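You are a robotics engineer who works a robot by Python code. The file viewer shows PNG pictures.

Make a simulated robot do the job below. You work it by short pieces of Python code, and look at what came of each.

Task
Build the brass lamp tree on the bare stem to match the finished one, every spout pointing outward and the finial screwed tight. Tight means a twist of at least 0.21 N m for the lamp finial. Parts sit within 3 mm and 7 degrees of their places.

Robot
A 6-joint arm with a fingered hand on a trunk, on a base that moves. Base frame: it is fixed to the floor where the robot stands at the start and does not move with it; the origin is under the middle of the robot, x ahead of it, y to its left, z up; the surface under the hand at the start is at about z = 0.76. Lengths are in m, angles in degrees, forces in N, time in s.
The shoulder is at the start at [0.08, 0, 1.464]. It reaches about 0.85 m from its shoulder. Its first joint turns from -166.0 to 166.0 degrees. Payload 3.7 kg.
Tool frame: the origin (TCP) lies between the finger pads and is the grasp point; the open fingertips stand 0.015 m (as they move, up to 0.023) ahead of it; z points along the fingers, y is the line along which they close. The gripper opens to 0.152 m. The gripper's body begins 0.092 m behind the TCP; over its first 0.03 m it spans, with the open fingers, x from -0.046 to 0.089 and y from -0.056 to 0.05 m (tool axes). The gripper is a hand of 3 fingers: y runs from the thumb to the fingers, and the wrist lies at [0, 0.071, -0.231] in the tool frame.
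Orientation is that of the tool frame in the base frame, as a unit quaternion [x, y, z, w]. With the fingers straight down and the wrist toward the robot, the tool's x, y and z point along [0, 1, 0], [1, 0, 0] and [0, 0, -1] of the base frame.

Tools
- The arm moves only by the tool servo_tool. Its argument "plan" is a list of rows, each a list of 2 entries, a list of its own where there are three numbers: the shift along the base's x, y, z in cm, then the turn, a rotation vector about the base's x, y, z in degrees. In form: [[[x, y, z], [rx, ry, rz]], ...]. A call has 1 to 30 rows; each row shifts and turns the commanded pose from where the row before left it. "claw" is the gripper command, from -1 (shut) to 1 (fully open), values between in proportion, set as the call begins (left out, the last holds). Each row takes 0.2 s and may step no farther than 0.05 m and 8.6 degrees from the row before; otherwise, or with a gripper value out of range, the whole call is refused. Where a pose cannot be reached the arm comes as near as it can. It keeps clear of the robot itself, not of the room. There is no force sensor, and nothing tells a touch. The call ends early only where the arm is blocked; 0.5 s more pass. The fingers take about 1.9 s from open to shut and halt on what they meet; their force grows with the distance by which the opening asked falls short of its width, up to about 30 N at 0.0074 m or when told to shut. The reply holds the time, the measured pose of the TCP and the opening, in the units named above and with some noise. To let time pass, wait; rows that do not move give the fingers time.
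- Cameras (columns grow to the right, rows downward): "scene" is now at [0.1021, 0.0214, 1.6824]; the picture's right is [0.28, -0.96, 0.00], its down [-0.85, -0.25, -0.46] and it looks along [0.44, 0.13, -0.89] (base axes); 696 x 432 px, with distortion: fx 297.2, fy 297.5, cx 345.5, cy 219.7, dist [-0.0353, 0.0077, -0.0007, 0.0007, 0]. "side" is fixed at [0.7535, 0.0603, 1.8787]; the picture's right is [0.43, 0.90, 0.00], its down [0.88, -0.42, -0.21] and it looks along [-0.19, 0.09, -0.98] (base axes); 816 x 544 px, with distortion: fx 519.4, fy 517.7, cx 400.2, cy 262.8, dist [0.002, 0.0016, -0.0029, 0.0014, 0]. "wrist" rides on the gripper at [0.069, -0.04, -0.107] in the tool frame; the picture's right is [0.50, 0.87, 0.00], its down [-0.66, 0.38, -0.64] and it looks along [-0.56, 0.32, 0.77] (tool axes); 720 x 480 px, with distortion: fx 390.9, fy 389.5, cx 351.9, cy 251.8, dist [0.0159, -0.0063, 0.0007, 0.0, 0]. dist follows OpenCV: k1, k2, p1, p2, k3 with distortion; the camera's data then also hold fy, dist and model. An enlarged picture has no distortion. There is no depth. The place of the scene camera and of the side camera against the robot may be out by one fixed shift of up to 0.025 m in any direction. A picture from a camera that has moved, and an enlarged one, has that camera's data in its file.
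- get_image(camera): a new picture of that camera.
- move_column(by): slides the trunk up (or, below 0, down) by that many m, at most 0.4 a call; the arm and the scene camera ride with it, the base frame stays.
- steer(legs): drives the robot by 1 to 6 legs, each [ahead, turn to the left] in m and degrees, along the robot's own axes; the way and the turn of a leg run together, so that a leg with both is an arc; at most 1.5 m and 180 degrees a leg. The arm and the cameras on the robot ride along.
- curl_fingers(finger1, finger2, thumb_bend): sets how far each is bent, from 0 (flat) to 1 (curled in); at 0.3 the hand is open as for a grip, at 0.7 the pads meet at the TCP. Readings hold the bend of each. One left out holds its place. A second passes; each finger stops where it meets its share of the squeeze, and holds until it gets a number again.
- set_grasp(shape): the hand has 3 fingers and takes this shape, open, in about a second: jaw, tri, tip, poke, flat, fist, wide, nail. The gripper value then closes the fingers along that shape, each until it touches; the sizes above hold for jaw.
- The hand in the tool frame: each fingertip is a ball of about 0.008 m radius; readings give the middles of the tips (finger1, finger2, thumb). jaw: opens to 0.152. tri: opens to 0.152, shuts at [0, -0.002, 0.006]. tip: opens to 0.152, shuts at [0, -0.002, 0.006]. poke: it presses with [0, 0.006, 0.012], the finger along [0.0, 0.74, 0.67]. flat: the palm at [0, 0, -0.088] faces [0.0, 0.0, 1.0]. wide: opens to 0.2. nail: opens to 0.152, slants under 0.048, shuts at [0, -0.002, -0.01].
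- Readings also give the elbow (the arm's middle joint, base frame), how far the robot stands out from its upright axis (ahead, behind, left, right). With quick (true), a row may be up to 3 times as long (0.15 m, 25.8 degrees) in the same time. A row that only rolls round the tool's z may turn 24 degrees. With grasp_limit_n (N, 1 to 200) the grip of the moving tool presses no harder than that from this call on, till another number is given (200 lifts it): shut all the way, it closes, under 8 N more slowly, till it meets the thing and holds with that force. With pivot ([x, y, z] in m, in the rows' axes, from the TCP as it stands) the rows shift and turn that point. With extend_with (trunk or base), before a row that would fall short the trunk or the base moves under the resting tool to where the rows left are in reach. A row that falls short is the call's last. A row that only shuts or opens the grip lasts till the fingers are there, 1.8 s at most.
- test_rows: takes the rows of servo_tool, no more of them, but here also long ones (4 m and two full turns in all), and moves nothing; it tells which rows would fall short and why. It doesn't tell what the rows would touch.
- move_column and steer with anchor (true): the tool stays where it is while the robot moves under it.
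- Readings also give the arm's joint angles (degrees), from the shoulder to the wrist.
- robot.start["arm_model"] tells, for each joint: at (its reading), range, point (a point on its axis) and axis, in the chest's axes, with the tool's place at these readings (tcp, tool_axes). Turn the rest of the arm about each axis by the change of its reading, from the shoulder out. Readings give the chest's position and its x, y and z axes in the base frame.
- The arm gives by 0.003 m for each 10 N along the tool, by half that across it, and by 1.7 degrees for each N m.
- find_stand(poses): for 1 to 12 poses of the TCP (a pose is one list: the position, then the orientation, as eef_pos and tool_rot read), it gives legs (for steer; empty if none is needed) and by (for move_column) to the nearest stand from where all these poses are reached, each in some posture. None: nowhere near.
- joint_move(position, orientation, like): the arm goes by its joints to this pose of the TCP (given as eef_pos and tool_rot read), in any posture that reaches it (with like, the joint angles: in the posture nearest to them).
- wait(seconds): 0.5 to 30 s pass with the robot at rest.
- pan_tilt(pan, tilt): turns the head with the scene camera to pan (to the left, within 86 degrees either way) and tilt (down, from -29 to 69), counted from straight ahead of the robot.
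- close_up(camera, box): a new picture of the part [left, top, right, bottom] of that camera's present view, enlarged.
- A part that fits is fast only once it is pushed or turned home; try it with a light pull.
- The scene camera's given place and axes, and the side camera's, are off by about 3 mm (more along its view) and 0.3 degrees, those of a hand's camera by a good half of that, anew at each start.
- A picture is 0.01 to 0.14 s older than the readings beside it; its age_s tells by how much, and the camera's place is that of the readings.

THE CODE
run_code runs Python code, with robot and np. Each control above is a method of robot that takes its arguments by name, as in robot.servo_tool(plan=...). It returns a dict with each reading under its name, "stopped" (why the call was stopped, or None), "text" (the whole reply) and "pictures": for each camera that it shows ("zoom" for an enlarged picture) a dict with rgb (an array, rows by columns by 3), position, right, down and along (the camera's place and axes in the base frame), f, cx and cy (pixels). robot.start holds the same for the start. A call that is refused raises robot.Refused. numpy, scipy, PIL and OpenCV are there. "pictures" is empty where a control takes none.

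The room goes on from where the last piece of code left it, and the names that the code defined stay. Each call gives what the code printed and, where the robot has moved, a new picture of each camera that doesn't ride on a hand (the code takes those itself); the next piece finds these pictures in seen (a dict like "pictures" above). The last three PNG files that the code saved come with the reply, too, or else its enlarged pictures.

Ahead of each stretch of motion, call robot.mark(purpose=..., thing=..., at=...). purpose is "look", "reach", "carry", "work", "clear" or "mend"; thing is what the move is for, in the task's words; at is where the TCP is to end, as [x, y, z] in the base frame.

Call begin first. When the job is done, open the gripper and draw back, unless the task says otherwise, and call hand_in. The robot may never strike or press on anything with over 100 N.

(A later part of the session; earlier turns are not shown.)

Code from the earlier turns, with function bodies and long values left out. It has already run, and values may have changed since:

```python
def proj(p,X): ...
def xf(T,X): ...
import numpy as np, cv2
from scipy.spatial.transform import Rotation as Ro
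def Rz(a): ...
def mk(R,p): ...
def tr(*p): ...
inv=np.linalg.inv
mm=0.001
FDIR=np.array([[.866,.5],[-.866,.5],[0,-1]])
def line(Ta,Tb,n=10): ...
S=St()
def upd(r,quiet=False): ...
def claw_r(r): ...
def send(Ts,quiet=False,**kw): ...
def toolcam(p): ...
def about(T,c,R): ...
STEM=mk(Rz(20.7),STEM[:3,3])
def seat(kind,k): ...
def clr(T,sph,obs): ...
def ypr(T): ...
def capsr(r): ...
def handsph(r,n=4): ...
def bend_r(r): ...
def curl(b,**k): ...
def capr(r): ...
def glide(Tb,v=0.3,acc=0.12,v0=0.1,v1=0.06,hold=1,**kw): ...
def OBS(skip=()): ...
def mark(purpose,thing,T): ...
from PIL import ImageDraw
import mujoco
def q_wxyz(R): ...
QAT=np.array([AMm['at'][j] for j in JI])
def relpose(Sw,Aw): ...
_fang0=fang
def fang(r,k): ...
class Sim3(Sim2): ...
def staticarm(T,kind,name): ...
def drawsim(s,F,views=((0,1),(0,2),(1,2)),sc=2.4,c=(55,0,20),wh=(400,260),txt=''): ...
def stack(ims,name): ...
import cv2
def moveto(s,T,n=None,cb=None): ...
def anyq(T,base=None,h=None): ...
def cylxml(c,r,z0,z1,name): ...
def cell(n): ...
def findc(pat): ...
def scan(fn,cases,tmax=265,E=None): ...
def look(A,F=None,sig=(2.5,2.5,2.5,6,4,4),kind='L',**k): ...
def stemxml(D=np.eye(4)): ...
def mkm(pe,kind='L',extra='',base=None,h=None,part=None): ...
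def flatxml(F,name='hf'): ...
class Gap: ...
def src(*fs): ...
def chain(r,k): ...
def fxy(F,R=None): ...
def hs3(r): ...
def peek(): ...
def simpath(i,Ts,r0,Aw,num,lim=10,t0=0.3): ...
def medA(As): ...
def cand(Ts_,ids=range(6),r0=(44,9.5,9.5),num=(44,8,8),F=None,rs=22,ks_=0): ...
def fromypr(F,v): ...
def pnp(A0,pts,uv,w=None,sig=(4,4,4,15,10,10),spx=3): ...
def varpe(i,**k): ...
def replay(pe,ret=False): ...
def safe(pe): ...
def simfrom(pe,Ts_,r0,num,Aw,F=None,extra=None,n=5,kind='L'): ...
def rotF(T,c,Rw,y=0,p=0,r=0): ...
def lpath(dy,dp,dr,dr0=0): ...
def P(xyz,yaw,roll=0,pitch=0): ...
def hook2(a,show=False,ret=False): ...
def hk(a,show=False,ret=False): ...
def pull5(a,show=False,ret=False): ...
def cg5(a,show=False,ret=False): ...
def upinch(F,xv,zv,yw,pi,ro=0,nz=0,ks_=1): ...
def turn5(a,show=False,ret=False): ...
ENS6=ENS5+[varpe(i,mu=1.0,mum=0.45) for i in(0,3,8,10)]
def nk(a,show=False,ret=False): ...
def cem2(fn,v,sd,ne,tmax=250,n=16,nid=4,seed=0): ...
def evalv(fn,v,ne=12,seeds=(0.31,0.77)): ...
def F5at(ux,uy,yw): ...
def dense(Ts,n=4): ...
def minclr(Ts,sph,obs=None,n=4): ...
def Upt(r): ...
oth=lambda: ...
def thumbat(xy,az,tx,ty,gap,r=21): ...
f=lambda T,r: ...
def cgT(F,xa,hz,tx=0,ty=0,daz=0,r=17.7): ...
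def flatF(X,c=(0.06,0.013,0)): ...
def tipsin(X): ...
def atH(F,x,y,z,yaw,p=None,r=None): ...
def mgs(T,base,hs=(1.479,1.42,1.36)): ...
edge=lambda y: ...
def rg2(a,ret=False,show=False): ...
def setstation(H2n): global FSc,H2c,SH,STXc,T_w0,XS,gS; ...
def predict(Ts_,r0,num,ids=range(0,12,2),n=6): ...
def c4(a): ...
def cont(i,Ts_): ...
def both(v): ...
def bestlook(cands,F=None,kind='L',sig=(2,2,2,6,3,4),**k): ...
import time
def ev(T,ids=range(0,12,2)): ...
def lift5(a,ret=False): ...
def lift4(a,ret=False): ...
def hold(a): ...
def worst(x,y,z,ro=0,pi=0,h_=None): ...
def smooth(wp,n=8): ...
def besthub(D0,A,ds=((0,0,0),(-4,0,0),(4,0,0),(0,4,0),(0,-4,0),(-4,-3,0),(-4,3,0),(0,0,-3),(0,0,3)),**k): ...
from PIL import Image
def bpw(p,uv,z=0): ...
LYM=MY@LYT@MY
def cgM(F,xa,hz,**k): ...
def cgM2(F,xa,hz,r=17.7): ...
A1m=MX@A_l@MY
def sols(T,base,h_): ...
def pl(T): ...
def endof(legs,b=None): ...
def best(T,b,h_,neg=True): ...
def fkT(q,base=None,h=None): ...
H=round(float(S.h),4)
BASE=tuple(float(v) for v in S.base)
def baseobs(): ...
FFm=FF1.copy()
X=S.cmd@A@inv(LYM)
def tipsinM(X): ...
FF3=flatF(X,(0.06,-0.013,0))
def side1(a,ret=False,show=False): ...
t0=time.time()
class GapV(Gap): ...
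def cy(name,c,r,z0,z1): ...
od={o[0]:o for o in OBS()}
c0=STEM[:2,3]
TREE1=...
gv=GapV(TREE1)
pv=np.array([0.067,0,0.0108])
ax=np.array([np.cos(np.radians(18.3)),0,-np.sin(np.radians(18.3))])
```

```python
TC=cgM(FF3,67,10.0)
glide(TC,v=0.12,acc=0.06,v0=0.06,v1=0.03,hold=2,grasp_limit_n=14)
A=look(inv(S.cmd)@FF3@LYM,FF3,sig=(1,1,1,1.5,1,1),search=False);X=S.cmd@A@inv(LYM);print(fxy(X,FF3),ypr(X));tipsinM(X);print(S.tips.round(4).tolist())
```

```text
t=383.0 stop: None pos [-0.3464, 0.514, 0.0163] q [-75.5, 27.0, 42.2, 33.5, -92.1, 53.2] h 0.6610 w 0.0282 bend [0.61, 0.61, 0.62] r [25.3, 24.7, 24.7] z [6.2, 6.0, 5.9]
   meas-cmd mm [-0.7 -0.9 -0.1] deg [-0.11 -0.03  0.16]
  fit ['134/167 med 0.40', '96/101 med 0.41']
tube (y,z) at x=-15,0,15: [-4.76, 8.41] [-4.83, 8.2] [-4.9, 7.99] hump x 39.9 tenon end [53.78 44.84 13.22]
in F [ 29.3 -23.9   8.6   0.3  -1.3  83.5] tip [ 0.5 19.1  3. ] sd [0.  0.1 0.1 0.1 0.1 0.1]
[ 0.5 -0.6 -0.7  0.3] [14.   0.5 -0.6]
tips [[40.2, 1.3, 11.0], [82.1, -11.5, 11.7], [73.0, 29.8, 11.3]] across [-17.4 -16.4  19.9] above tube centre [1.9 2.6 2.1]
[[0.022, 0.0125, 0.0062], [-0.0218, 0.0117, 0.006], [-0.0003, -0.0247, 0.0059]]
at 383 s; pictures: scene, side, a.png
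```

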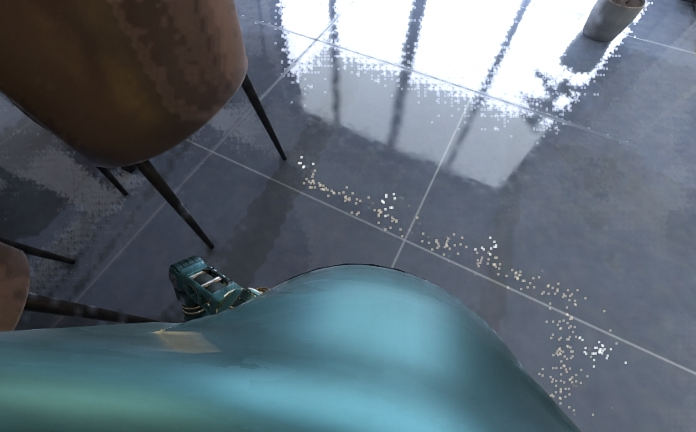

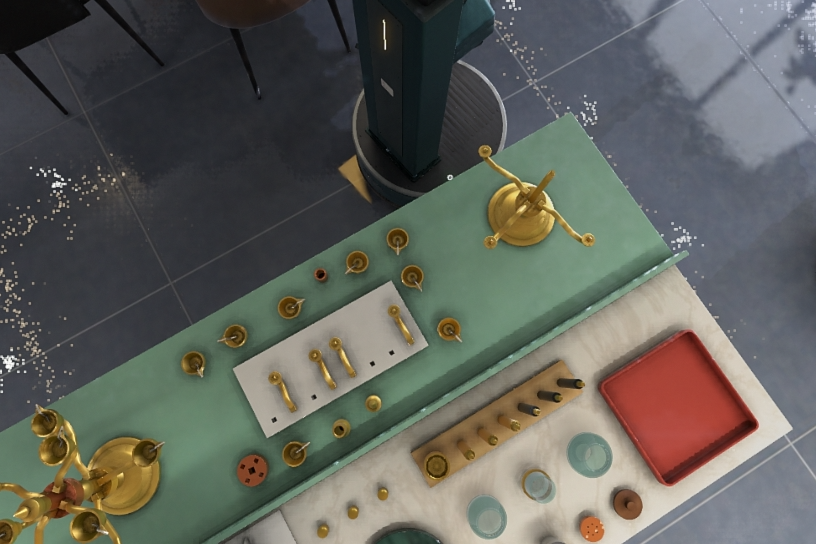

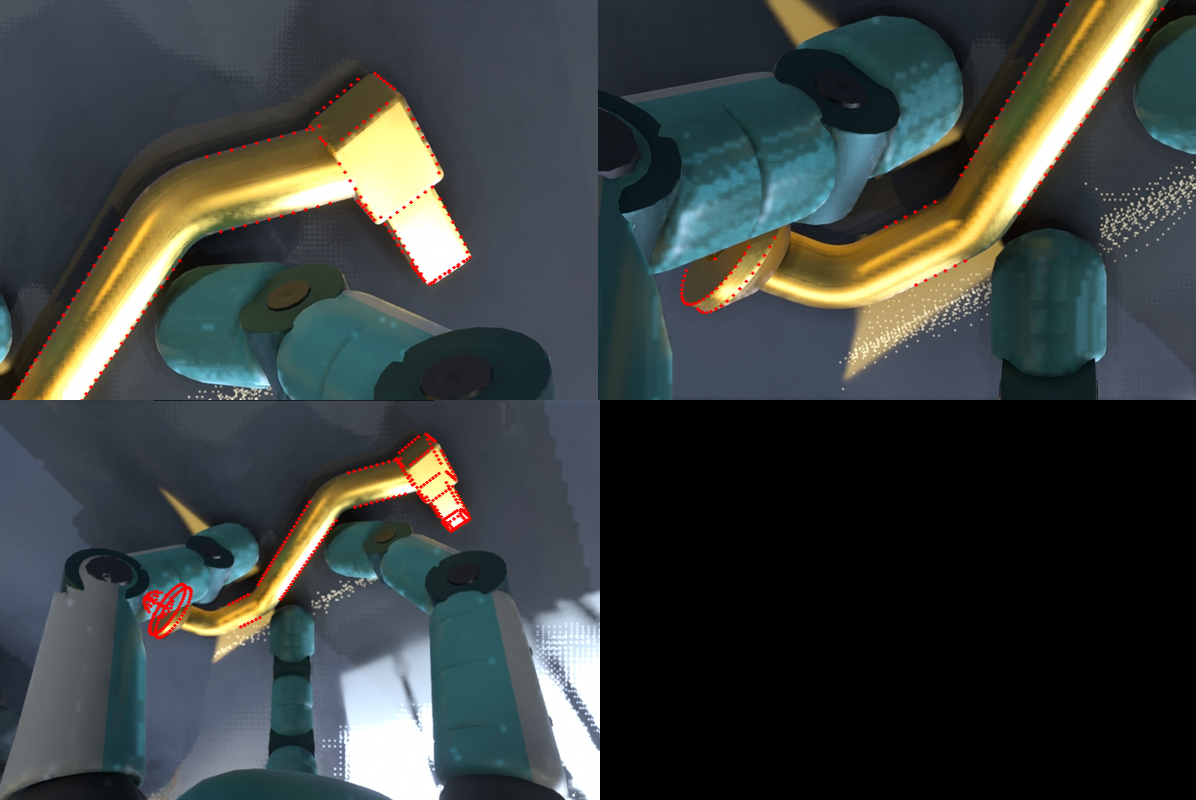

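```python
curl([0.70]*3);A=look(A,FF3,sig=(1.5,1.5,1.5,4,2,2));tipsinM(S.cmd@A@inv(LYM));A_c=A.copy();print((xf(A,pv)[0]*1000).round(1))
Tl=tr(0,0,0.011)@S.cmd
send(line(S.cmd,tr(0,0,0.004)@S.cmd,3)+line(tr(0,0,0.004)@S.cmd,Tl,3)[1:]+[Tl]*2);print(S.tips.round(4).tolist())
A=look(A,FF3,sig=(2,2,3,8,4,3));tipsinM(S.cmd@A@inv(LYM));print(relpose(A_c,A).round(1),(xf(A,pv)[0]*1000).round(1))
```

```text
t=384.3 stop: None pos [-0.3446, 0.5116, 0.018] q [-75.5, 26.5, 43.3, 34.3, -93.1, 53.8] h 0.6610 w 0.0176 bend [0.64, 0.66, 0.68] r [18.7, 13.1, 18.0] z [8.3, 8.9, 9.8]
[[0.0165, 0.0087, 0.0083], [-0.0111, 0.007, 0.0089], [0.0006, -0.018, 0.0098]]
  fit ['134/149 med 0.28', '31/35 med 0.20']
tube (y,z) at x=-15,0,15: [-4.58, 9.81] [-4.28, 10.65] [-3.99, 11.49] hump x 41.4 tenon end [53.9  47.03 13.68]
in F [ 27.4 -22.9   3.2  -1.3  -3.   91.1] tip [-0.3 21.1  2.5] sd [0.  0.2 0.1 0.3 0.1 0.2]
tips [[48.2, 3.4, 11.1], [74.7, -4.0, 9.0], [72.0, 23.4, 11.5]] across [-12.9 -11.6  13.5] above tube centre [ 1.9 -0.2  2.3]
[ 1.1 -4.2 10.7]
t=386.2 stop: None pos [-0.3448, 0.5139, 0.026] q [-75.6, 25.0, 48.3, 33.7, -95.3, 55.8] h 0.6610 w 0.0153 bend [0.64, 0.66, 0.7] r [17.4, 13.1, 16.6] z [8.5, 8.9, 11.1]
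   meas-cmd mm [ 0.9 -1.  -1.4] deg [ 0.11  0.03 -0.31]
[[0.0149, 0.009, 0.0085], [-0.0111, 0.007, 0.0089], [0.0007, -0.0166, 0.0111]]
  fit ['123/145 med 0.48', '26/34 med 0.31']
tube (y,z) at x=-15,0,15: [-4.33, 10.3] [-3.29, 12.76] [-2.26, 15.22] hump x 40.5 tenon end [51.11 50.38 16.97]
in F [ 27.4 -19.8   7.8  -4.1  -7.1  98. ] tip [ 1.3 25.2 10.2] sd [0.  0.2 0.1 0.4 0.1 0.3]
tips [[49.7, 3.5, 13.5], [74.4, -3.5, 9.0], [72.1, 22.5, 13.3]] across [-12.4 -11.2  12.7] above tube centre [ 4.4 -0.2  4.2]
[ 0.6 -5.8 -4.2  6.7 -2.5  4.3] [ 0.7 -3.2 12.9]
at 386 s; pictures: scene, side, a.png
```

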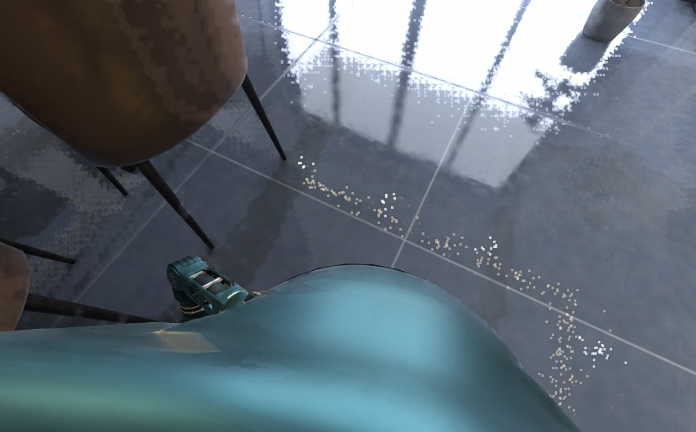

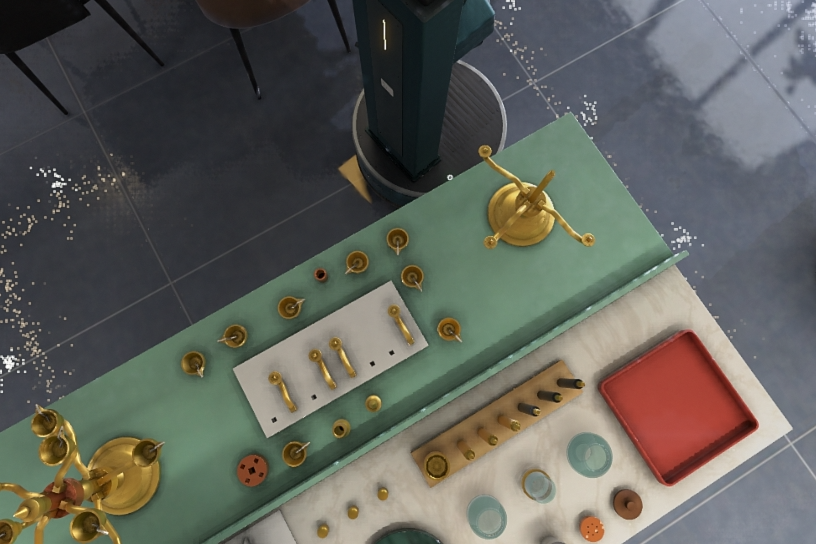

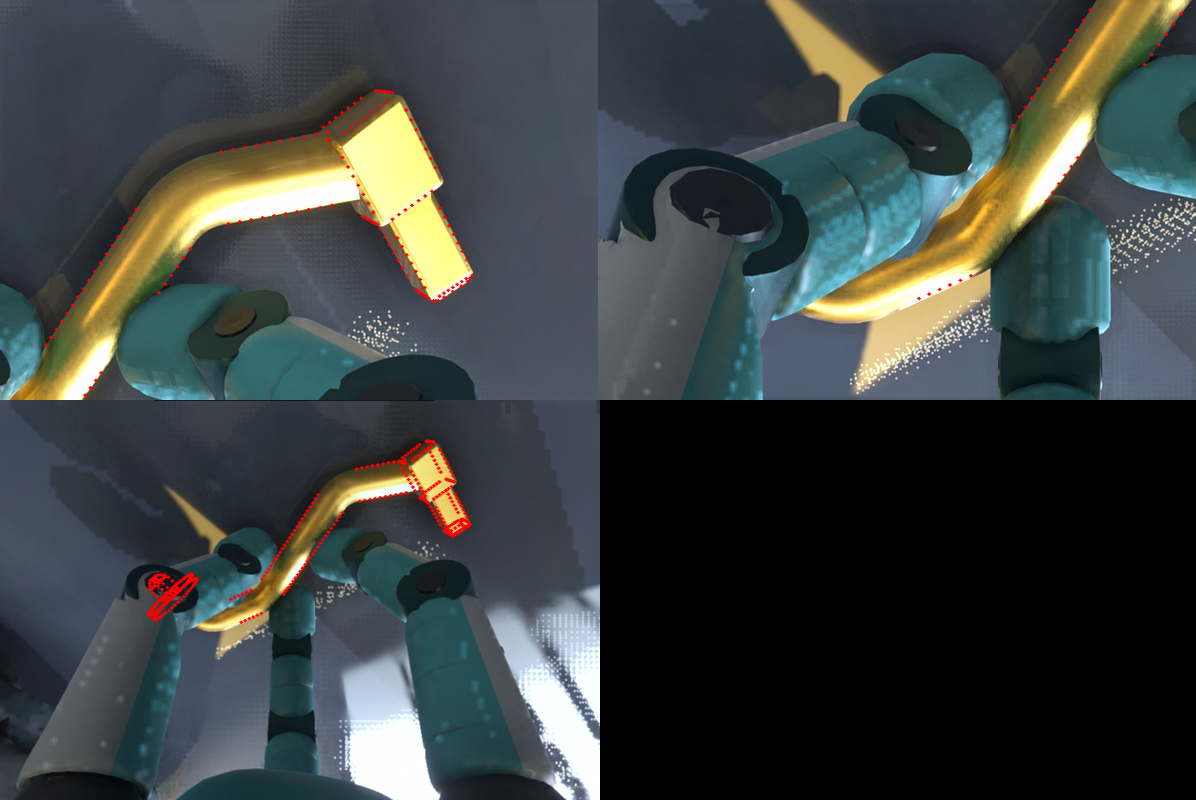

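```python
A_l=A.copy();Tl=tr(0,0,0.012)@S.cmd
glide(Tl,v=0.08,acc=0.04,v0=0.03,v1=0.03,hold=3);print(S.tips.round(4).tolist())
A=bestlook([A,A@about(np.eye(4),pv,Rz(6))],FF3,sig=(2,2,3,8,4,3));tipsinM(S.cmd@A@inv(LYM));print(relpose(A_l,A).round(1),(xf(A,pv)[0]*1000).round(1),S.ok)
```

```text
t=387.7 stop: None pos [-0.3439, 0.5147, 0.0381] q [-75.5, 23.7, 53.2, 33.9, -98.3, 57.8] h 0.6610 w 0.0145 bend [0.64, 0.66, 0.7] r [17.5, 14.1, 16.2] z [7.9, 8.8, 11.2]
   meas-cmd mm [ 1.8 -0.2 -1.3] deg [ 0.11  0.03 -0.31]
[[0.0151, 0.0089, 0.0079], [-0.0122, 0.0071, 0.0088], [0.0005, -0.0162, 0.0112]]
[(150, [(133, 150), (32, 37)]), (150, [(133, 150), (32, 37)])]
  fit ['138/150 med 0.53', '27/38 med 0.58']
tube (y,z) at x=-15,0,15: [-4.73, 8.58] [-3.14, 13.4] [-1.56, 18.21] hump x 39.2 tenon end [47.31 52.35 28.23]
in F [ 28.1 -17.9  13.2  -6.9 -16.1  97.9] tip [ 4.3 28.3 11. ] sd [0.1 0.2 0.1 0.3 0.1 0.3]
tips [[51.1, 3.7, 17.7], [75.6, -4.2, 8.4], [73.3, 22.0, 12.8]] across [-11.8 -11.5  12.6] above tube centre [ 8.6 -0.7  3.7]
[  0.8 -11.6  -1.6  -0.7  -1.5   9.2] [ 0.9 -3.  13.7] 0.8823529411764706
at 388 s; pictures: scene, side, a.png
```

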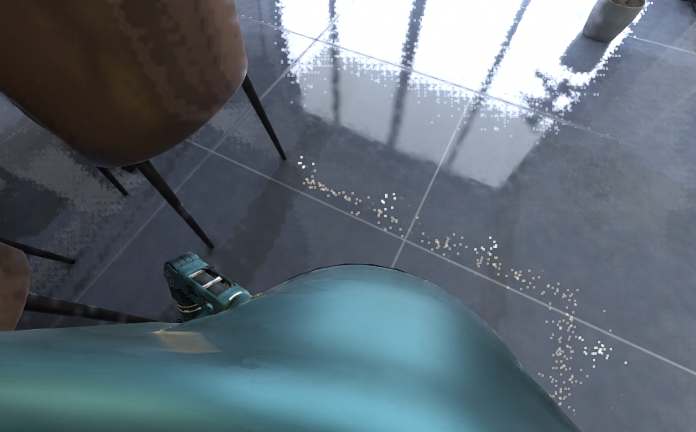

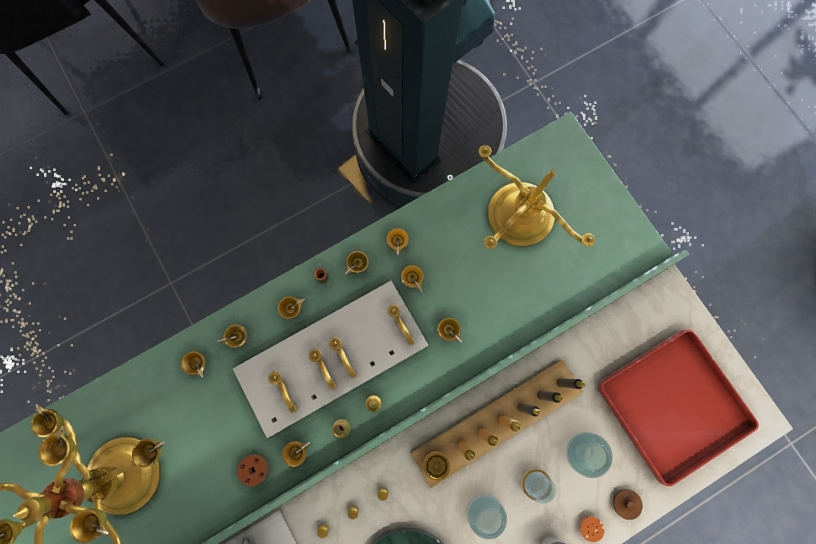

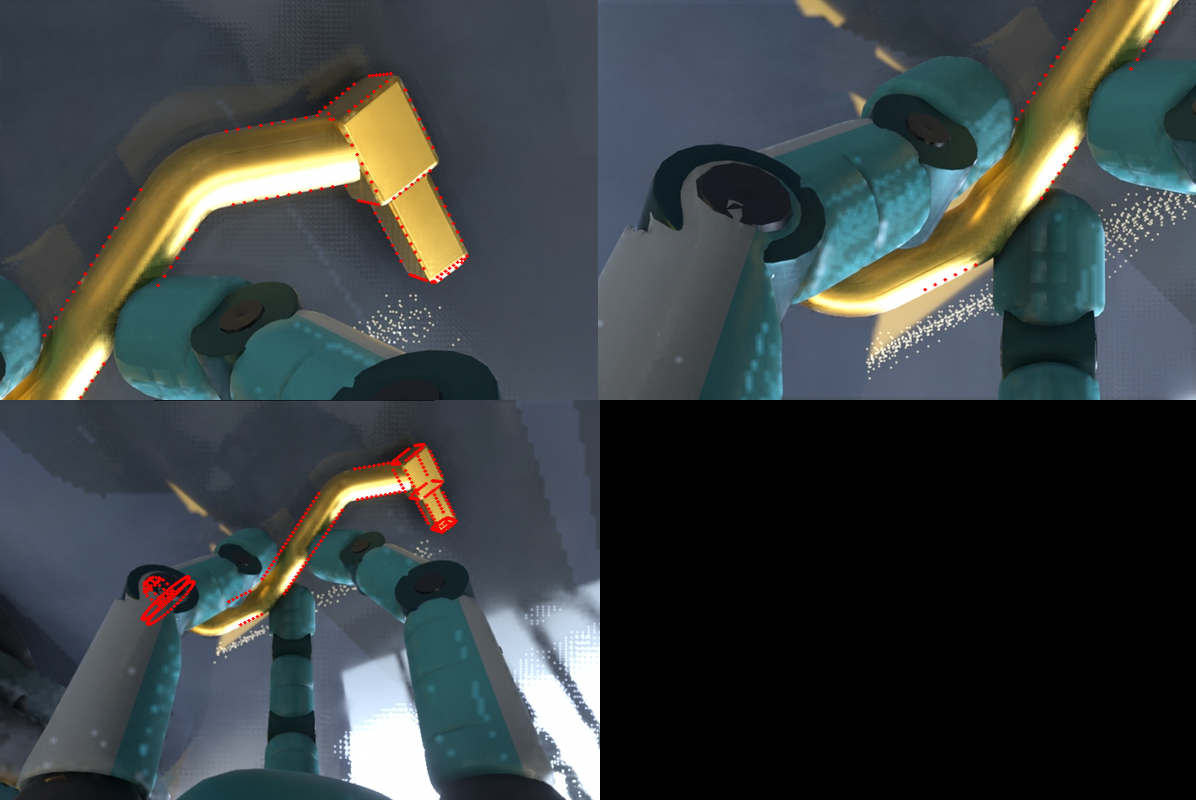

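```python
Td=tr(0,0,0.0045)@TC
glide(Td,v=0.1,acc=0.04,v0=0.04,v1=0.03,hold=1);print(S.tips.round(4).tolist())
A=bestlook([A_c,A_l],FF3,sig=(2,2,3,8,4,3));tipsinM(S.cmd@A@inv(LYM));print(relpose(A_c,A).round(1),(xf(A,pv)[0]*1000).round(1),S.ok)
```

```text
t=389.3 stop: None pos [-0.3464, 0.5144, 0.0226] q [-75.6, 25.8, 46.1, 33.8, -94.1, 54.9] h 0.6610 w 0.0113 bend [0.65, 0.67, 0.7] r [15.7, 12.4, 15.1] z [8.5, 8.0, 11.1]
   meas-cmd mm [-0.7 -0.5  1.7] deg [-0.03  0.11 -0.2 ]
[[0.0135, 0.008, 0.0085], [-0.0106, 0.0064, 0.008], [0.0005, -0.0151, 0.0111]]
[(145, [(129, 144), (29, 33)]), (144, [(129, 145), (29, 33)])]
  fit ['131/145 med 0.58', '29/31 med 0.24']
tube (y,z) at x=-15,0,15: [-3.18, 16.05] [-2.62, 16.06] [-2.06, 16.07] hump x 39.0 tenon end [50.65 49.29 21.21]
in F [ 29.  -19.9   4.6  -2.2  -1.9  84.5] tip [ 2.1 24.3 -0.5] sd [0.  0.2 0.1 0.2 0.1 0.2]
tips [[49.3, 5.9, 16.7], [72.5, -1.0, 17.1], [69.6, 23.1, 14.2]] across [-10.2  -9.5  12.5] above tube centre [7.5 8.  5. ]
[ 1.6 -5.4 -3.2 -6.6 -0.8 -1.2] [-1.4 -2.6 16.1] 0.8926553672316384
at 389 s; pictures: scene, side, a.png
```

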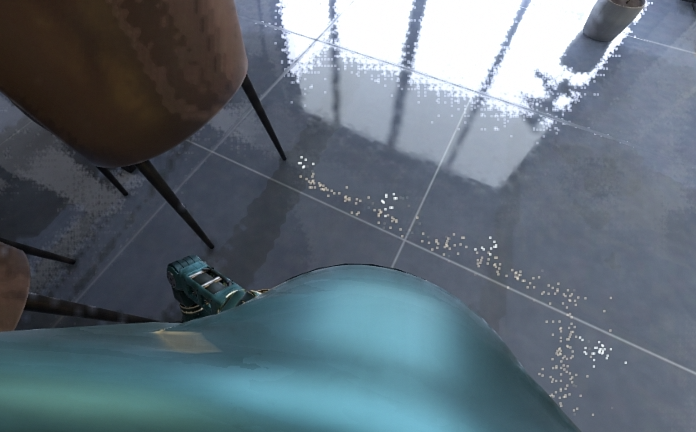

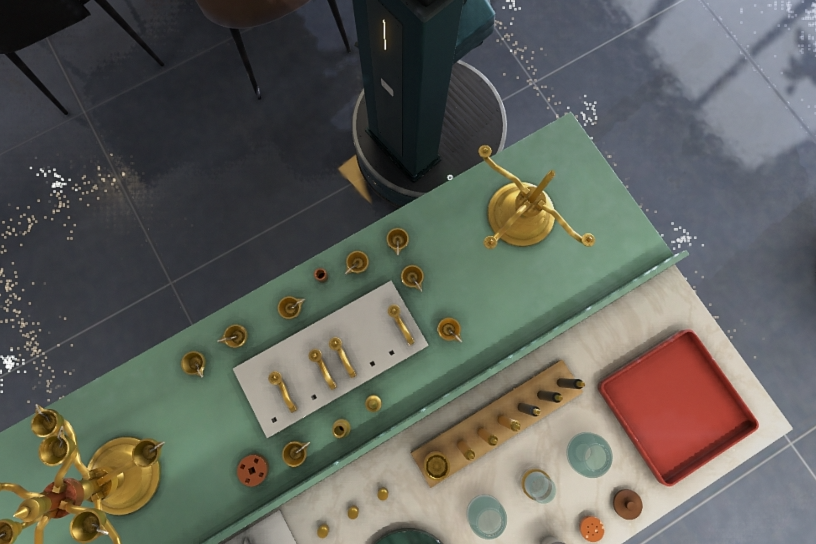

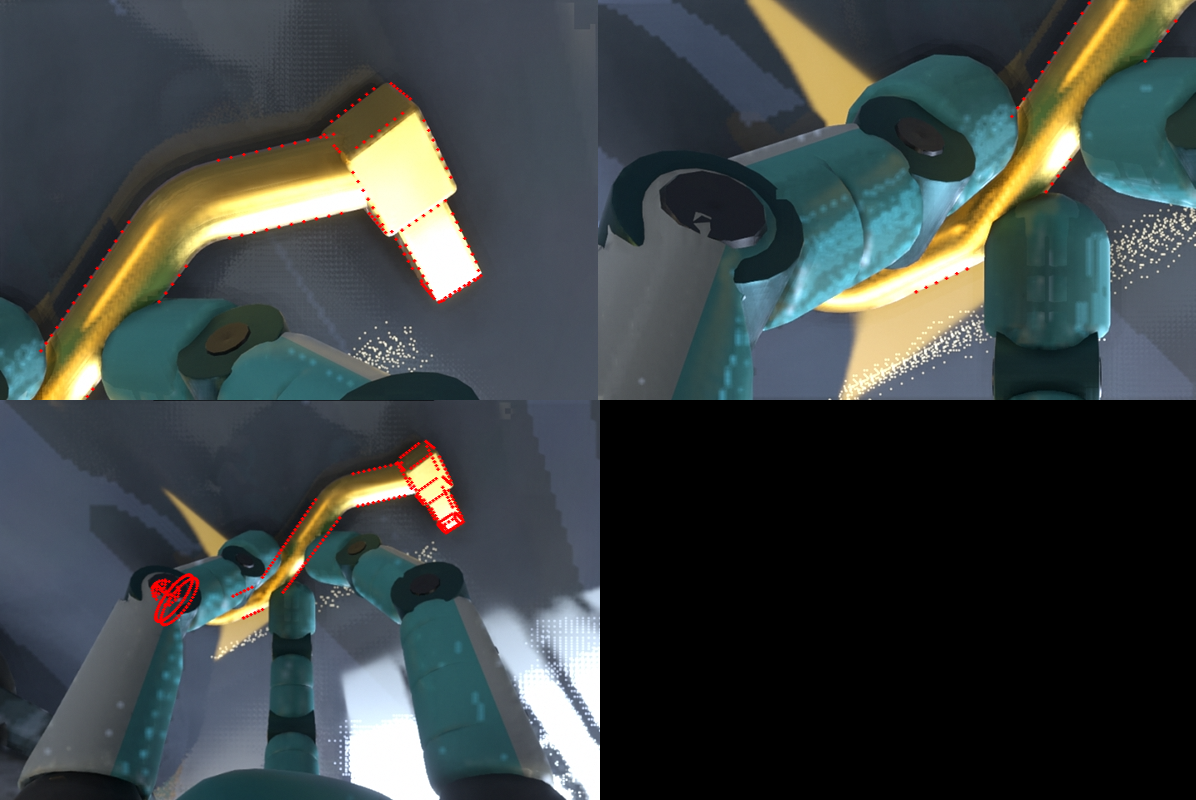

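```python
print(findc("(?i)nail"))
seen_=set()
for l in S.log:
    if l.get('shape')=='nail':
        t=np.array(l['fingertips']);k=(round(l['width'],3))
        if k not in seen_: seen_.add(k);print(l['clock'],l['width'],l['bend'],(np.hypot(t[:,0],t[:,1])*1000).round(1),(t[:,2]*1000).round(1))
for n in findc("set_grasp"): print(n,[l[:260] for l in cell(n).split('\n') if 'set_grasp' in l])
```

```text
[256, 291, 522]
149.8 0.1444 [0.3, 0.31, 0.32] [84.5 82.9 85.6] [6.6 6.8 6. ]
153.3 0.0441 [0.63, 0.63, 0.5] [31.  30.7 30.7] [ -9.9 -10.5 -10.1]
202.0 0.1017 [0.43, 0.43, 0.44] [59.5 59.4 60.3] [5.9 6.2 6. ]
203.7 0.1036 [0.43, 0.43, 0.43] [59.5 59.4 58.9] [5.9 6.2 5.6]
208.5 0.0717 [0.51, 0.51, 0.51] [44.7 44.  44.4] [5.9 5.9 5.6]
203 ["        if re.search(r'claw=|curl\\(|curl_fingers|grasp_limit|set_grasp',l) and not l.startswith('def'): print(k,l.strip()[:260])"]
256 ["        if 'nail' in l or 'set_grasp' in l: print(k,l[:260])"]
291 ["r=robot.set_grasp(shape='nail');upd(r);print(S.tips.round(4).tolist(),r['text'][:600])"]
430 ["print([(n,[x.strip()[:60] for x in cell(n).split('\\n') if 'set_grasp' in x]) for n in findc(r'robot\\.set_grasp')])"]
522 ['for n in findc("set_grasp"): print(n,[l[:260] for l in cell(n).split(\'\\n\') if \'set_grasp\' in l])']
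at 389 s; pictures: none, as the robot has not moved
```

```python
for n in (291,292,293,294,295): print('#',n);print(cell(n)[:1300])
for l in S.log:
    if 148<l['clock']<160: t=np.array(l['fingertips']);print(l['clock'],l['shape'],l['width'],l['bend'],(np.hypot(t[:,0],t[:,1])*1000).round(1),(t[:,2]*1000).round(1))
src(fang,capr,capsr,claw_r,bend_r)
```

```text
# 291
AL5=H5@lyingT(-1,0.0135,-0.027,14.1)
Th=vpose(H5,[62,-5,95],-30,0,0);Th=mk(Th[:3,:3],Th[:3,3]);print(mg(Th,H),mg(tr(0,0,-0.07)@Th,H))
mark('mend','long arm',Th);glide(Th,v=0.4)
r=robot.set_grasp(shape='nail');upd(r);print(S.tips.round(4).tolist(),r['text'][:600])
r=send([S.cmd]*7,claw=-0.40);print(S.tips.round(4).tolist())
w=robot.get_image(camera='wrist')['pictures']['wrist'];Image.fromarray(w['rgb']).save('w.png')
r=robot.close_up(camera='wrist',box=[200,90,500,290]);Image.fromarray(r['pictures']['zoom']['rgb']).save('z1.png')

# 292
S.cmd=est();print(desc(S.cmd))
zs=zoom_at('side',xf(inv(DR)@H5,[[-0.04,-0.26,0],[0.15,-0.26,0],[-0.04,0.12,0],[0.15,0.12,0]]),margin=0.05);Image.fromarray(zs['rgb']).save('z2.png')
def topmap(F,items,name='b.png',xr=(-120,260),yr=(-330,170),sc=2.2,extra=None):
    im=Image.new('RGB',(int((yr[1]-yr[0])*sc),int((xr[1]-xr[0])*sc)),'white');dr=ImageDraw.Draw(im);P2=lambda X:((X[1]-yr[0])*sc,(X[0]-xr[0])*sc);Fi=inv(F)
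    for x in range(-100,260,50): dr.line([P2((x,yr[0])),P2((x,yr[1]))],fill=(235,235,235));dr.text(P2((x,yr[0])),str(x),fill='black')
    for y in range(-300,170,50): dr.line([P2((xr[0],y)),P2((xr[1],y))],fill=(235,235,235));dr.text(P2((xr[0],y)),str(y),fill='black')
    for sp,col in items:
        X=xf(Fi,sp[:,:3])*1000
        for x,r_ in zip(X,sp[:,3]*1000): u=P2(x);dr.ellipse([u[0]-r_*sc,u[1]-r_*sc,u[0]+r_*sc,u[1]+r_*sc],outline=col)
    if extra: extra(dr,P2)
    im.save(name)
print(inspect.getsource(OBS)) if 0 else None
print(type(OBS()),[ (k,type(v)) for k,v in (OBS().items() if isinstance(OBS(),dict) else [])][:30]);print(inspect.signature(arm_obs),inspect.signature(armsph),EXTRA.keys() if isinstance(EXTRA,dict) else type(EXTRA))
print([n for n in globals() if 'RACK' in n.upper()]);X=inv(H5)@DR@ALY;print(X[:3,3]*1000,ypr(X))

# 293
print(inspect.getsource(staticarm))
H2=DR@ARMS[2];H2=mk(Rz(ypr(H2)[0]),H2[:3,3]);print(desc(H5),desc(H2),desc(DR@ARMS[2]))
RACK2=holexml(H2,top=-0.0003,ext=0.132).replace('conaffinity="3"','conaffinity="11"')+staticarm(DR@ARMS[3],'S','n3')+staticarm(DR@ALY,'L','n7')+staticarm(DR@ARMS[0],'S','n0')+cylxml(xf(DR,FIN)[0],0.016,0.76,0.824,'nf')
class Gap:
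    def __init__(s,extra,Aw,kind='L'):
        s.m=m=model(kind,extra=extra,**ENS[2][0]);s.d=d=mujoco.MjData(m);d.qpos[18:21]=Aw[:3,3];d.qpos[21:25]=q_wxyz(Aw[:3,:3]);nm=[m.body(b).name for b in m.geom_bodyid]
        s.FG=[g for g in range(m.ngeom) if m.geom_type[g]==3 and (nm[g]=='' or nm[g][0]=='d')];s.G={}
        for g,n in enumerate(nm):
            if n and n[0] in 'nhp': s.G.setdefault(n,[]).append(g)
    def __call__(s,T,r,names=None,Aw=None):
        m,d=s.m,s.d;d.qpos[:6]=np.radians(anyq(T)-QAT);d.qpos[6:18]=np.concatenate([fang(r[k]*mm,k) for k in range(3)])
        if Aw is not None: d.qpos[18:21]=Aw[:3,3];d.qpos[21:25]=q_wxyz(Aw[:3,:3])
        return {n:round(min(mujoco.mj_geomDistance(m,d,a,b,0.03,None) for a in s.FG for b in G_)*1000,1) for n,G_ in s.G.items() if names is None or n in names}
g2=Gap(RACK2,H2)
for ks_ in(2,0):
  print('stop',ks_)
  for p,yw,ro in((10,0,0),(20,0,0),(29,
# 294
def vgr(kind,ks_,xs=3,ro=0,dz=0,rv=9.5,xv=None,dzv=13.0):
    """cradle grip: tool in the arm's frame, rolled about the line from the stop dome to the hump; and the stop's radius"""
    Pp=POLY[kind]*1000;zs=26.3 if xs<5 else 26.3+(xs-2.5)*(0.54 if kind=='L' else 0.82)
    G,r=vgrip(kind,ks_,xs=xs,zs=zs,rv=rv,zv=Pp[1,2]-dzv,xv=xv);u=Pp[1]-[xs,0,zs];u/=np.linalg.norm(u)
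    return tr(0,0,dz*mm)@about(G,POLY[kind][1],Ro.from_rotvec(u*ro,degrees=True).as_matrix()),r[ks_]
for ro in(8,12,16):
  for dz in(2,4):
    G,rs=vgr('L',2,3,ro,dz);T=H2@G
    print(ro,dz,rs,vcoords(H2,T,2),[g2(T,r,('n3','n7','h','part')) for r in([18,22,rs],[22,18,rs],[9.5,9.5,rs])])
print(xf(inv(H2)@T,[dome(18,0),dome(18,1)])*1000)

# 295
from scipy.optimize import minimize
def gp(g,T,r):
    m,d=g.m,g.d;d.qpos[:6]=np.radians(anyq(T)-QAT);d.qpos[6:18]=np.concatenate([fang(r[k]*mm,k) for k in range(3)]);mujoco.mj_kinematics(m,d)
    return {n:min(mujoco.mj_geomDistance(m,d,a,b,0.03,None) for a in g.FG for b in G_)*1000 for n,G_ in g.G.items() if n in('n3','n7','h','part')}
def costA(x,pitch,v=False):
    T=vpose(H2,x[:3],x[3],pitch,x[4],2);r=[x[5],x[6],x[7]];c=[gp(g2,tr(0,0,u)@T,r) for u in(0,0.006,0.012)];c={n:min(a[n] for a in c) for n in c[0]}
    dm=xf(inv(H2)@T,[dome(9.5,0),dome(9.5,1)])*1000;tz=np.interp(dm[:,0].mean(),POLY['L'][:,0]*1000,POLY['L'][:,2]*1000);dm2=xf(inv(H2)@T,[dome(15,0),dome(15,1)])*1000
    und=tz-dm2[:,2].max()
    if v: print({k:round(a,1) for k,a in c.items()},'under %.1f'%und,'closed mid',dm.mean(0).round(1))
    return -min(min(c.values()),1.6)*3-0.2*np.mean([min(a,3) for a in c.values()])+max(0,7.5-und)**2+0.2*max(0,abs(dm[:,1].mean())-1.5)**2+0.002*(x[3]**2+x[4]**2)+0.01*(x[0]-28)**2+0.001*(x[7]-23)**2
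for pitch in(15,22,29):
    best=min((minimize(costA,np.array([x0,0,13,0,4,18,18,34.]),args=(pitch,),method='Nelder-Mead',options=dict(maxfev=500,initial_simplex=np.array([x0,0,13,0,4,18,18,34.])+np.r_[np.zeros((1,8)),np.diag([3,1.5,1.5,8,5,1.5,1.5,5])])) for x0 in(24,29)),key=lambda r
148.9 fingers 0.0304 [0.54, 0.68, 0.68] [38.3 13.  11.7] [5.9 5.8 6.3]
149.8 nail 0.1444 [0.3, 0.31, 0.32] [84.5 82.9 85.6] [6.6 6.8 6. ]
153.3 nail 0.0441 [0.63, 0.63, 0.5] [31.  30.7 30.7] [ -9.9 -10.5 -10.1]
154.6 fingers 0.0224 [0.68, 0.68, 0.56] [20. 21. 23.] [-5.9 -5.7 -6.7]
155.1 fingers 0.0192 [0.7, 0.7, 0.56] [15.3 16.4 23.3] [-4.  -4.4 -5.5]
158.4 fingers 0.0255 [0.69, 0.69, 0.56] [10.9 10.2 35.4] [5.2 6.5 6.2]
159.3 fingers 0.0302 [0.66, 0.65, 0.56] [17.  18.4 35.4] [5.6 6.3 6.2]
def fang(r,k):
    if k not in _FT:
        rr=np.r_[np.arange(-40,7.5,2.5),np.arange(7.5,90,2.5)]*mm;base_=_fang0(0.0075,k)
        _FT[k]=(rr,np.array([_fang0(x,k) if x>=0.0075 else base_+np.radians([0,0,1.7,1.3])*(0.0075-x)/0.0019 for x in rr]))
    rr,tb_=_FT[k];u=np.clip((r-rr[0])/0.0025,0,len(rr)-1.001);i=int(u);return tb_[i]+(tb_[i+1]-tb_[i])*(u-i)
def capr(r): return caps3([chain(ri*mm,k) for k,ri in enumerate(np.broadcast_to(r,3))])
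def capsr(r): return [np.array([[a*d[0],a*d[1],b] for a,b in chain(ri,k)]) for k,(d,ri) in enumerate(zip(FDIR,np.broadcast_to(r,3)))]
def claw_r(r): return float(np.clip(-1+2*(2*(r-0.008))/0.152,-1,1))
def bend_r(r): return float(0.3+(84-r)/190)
at 389 s; pictures: none, as the robot has not moved
```

```python
for l in S.log:
    if 283<l['clock']<305: t=np.array(l['fingertips']);print(l['clock'],l['shape'],l['width'],l['bend'],(np.hypot(t[:,0],t[:,1])*1000).round(1),(t[:,2]*1000).round(1),l['eef_pos'][2])
for r_ in(0.012,0.020,0.031): print(r_,(np.array(chain(r_,0))*1000).round(1).tolist(),(np.array(chain(r_,2))*1000).round(1).tolist())
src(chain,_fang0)
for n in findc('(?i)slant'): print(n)
```

```text
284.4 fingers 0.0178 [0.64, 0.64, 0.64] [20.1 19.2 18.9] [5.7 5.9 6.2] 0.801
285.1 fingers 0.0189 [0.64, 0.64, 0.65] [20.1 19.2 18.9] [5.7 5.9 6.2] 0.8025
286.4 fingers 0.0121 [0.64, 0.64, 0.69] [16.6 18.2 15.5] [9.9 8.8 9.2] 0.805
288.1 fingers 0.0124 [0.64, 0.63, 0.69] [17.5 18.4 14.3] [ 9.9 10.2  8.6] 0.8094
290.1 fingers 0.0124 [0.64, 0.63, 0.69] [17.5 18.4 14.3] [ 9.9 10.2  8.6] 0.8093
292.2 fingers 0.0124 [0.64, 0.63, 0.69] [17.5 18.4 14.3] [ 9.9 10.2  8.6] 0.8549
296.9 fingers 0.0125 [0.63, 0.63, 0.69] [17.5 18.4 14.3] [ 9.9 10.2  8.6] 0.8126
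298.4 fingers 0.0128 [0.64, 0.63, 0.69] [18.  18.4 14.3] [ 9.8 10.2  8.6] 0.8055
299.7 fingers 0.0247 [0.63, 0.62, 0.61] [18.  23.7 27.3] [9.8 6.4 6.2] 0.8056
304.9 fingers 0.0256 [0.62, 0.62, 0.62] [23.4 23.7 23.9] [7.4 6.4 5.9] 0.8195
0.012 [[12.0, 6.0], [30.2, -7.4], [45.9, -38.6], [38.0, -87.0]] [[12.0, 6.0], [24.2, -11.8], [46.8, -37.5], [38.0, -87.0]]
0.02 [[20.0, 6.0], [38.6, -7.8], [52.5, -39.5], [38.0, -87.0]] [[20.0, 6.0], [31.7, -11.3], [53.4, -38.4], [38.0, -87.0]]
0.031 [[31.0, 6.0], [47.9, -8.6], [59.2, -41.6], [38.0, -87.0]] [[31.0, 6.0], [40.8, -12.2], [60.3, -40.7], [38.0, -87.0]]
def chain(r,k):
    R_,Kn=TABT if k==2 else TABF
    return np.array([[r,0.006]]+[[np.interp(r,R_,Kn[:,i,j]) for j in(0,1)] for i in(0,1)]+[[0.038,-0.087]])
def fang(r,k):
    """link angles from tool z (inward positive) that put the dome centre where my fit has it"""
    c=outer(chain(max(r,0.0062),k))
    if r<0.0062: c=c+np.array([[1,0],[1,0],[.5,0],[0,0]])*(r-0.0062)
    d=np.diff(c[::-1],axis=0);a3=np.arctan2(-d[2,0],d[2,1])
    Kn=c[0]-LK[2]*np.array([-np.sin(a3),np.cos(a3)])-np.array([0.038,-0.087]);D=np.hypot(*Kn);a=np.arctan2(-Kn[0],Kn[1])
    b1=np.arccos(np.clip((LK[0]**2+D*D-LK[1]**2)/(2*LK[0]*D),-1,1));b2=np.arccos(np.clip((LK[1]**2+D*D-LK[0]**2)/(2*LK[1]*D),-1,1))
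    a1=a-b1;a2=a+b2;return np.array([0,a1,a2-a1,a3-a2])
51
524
at 389 s; pictures: none, as the robot has not moved
```

```python
mark('mend','long arm on the floor',tr(0,0,-0.012)@TC)
r=send([S.cmd]*3,claw=-0.605,grasp_limit_n=5);print(r['shape'],S.tips.round(4).tolist())
A=bestlook([inv(S.cmd)@FF3@LYM,tr(0,0,-0.003)@A],FF3,sig=(2,2,2,3,2,3));X=S.cmd@A@inv(LYM);print(fxy(X,FF3),ypr(X),S.ok);tipsinM(X)
Image.fromarray(robot.close_up(camera='wrist',box=[130,70,610,390])['pictures']['zoom']['rgb']).save('z.png')
```

```text
t=390.2 stop: None pos [-0.3454, 0.5131, 0.0202] q [-75.7, 26.1, 44.6, 33.7, -93.1, 54.5] h 0.6609 w 0.0544 bend [0.64, 0.67, 0.51] r [28.5, 24.3, 40.1] z [-10.1, -10.0, 5.3]
   meas-cmd mm [ 0.3 -1.8 -0.7] deg [ 0.11  0.03 -0.2 ]
nail [[0.0251, 0.0135, -0.0101], [-0.0213, 0.0117, -0.01], [0.0002, -0.0401, 0.0053]]
[(219, [(134, 165), (126, 154)]), (216, [(134, 165), (124, 153)])]
  fit ['127/162 med 0.56', '129/152 med 0.61']
tube (y,z) at x=-15,0,15: [-2.52, 12.27] [-2.06, 12.04] [-1.6, 11.82] hump x 39.6 tenon end [51.74 49.47 16.95]
in F [ 28.3 -19.8   9.3  -1.7  -1.2  83.5] tip [ 1.  24.1  3.7] sd [0.  0.1 0.1 0.1 0.1 0.1]
[ 0.3  4.4  0.1 -1.8] [11.9  0.6 -0.6] 0.8150470219435737
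tips [[37.2, 5.2, 31.0], [81.4, -9.0, 31.5], [79.1, 46.9, 15.6]] across [-14.6 -14.3  38.1] above tube centre [21.9 22.4  6.5]
at 391 s; pictures: scene, side, a.png, z.png
```

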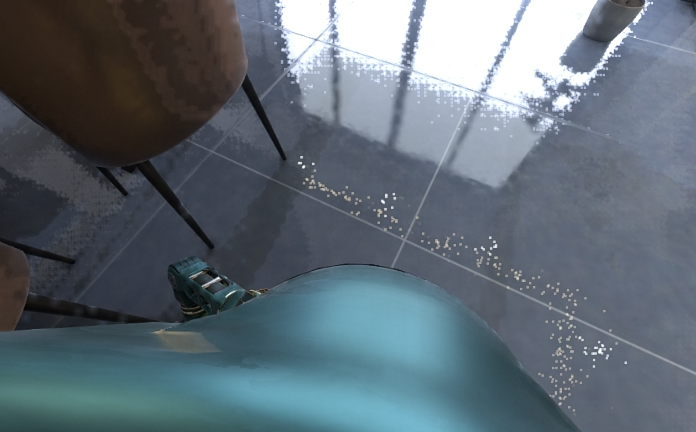

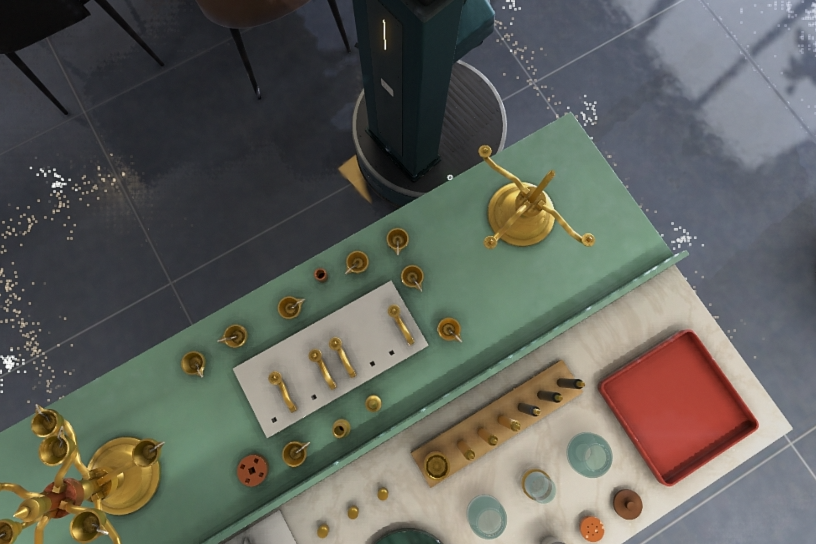

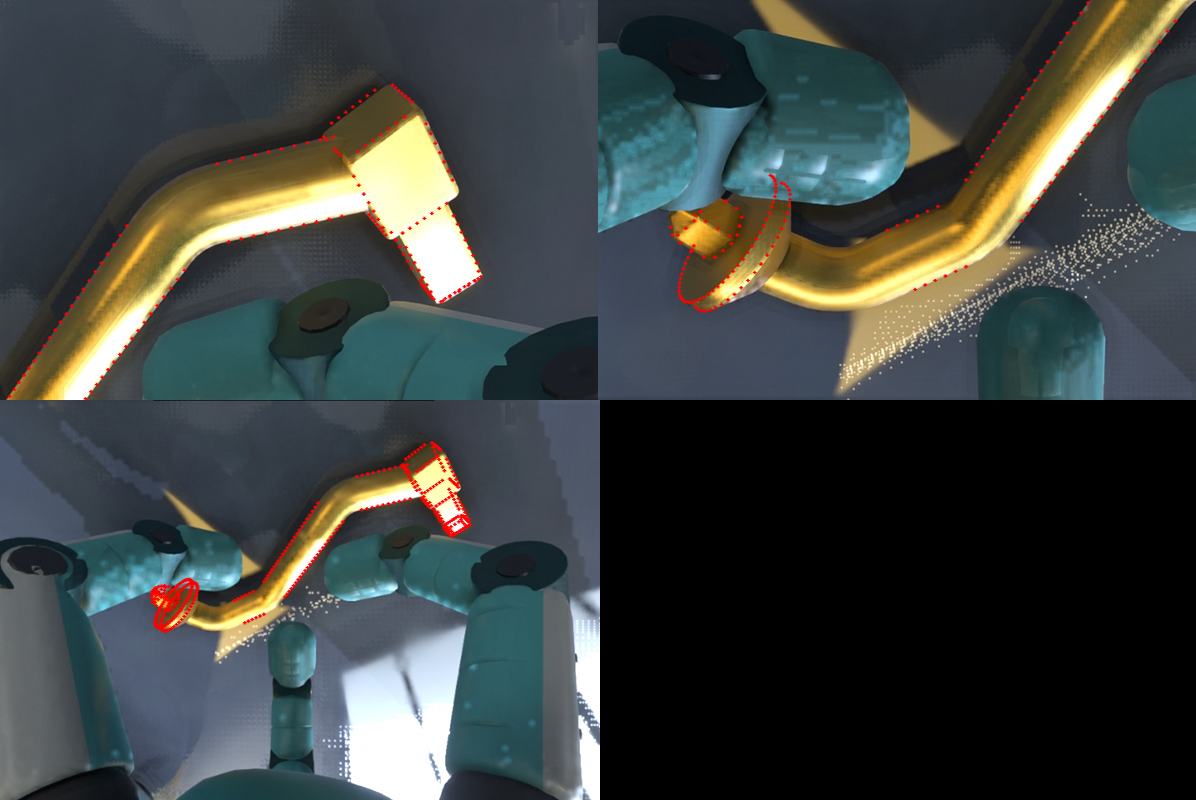

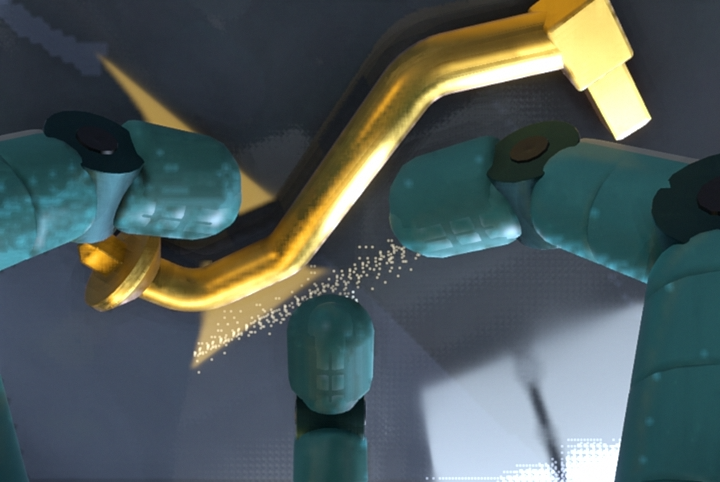

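```python
upd(robot.wait(seconds=0.5));print(S.tips.round(4).tolist())
w=robot.get_image(camera='wrist')['pictures']['wrist'];wt=toolcam(w)
print([ (np.round(proj(wt,S.tips[k:k+1])[0],0)).tolist() for k in range(3)])
def onplane(p,uv,k,off):
    """back-project onto the plane parallel to finger k's plane at lateral offset off (m)"""
    n=np.r_[-FDIR[k][1],FDIR[k][0],0];out=[]
    for u in uv:
        K=np.array([[p['f'],0,p['cx']],[0,p.get('fy',p['f']),p['cy']],[0,0,1.]]);x=cv2.undistortPoints(np.array([[u]],float),K,np.array(p.get('dist',np.zeros(5)),float))[0,0];d=np.array(p['right'])*x[0]+np.array(p['down'])*x[1]+np.array(p['along']);o=np.array(p['position'])
        s=np.sign(o@n);X=o+d*(s*off-o@n)/(d@n);out.append([X[:2]@FDIR[k],X[2]])
    return (np.array(out)*1000).round(1)
im=Image.fromarray(w['rgb']).resize((1440,960),Image.LANCZOS);dr=ImageDraw.Draw(im)
for k in range(3):
    u=proj(wt,S.tips[k:k+1])[0]*2;d_=np.linalg.norm(S.tips[k]-np.array(wt['position']));R_=2*391*0.008/d_;dr.ellipse([u[0]-R_,u[1]-R_,u[0]+R_,u[1]+R_],outline='red')
im.crop((0,200,1440,700)).save('a.png')
```

```text
t=391.2 stop: None pos [-0.3451, 0.5132, 0.0201] q [-75.7, 26.1, 44.6, 33.7, -93.1, 54.5] h 0.6610 w 0.0314 bend [0.68, 0.68, 0.54] r [23.1, 23.3, 23.4] z [-10.1, -10.5, -10.3]
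[[0.0199, 0.0118, -0.0101], [-0.0198, 0.0123, -0.0105], [0.0011, -0.0234, -0.0103]]
[[414.0, 219.0], [350.0, 298.0], [282.0, 216.0]]
at 391 s; pictures: scene, side, a.png
```

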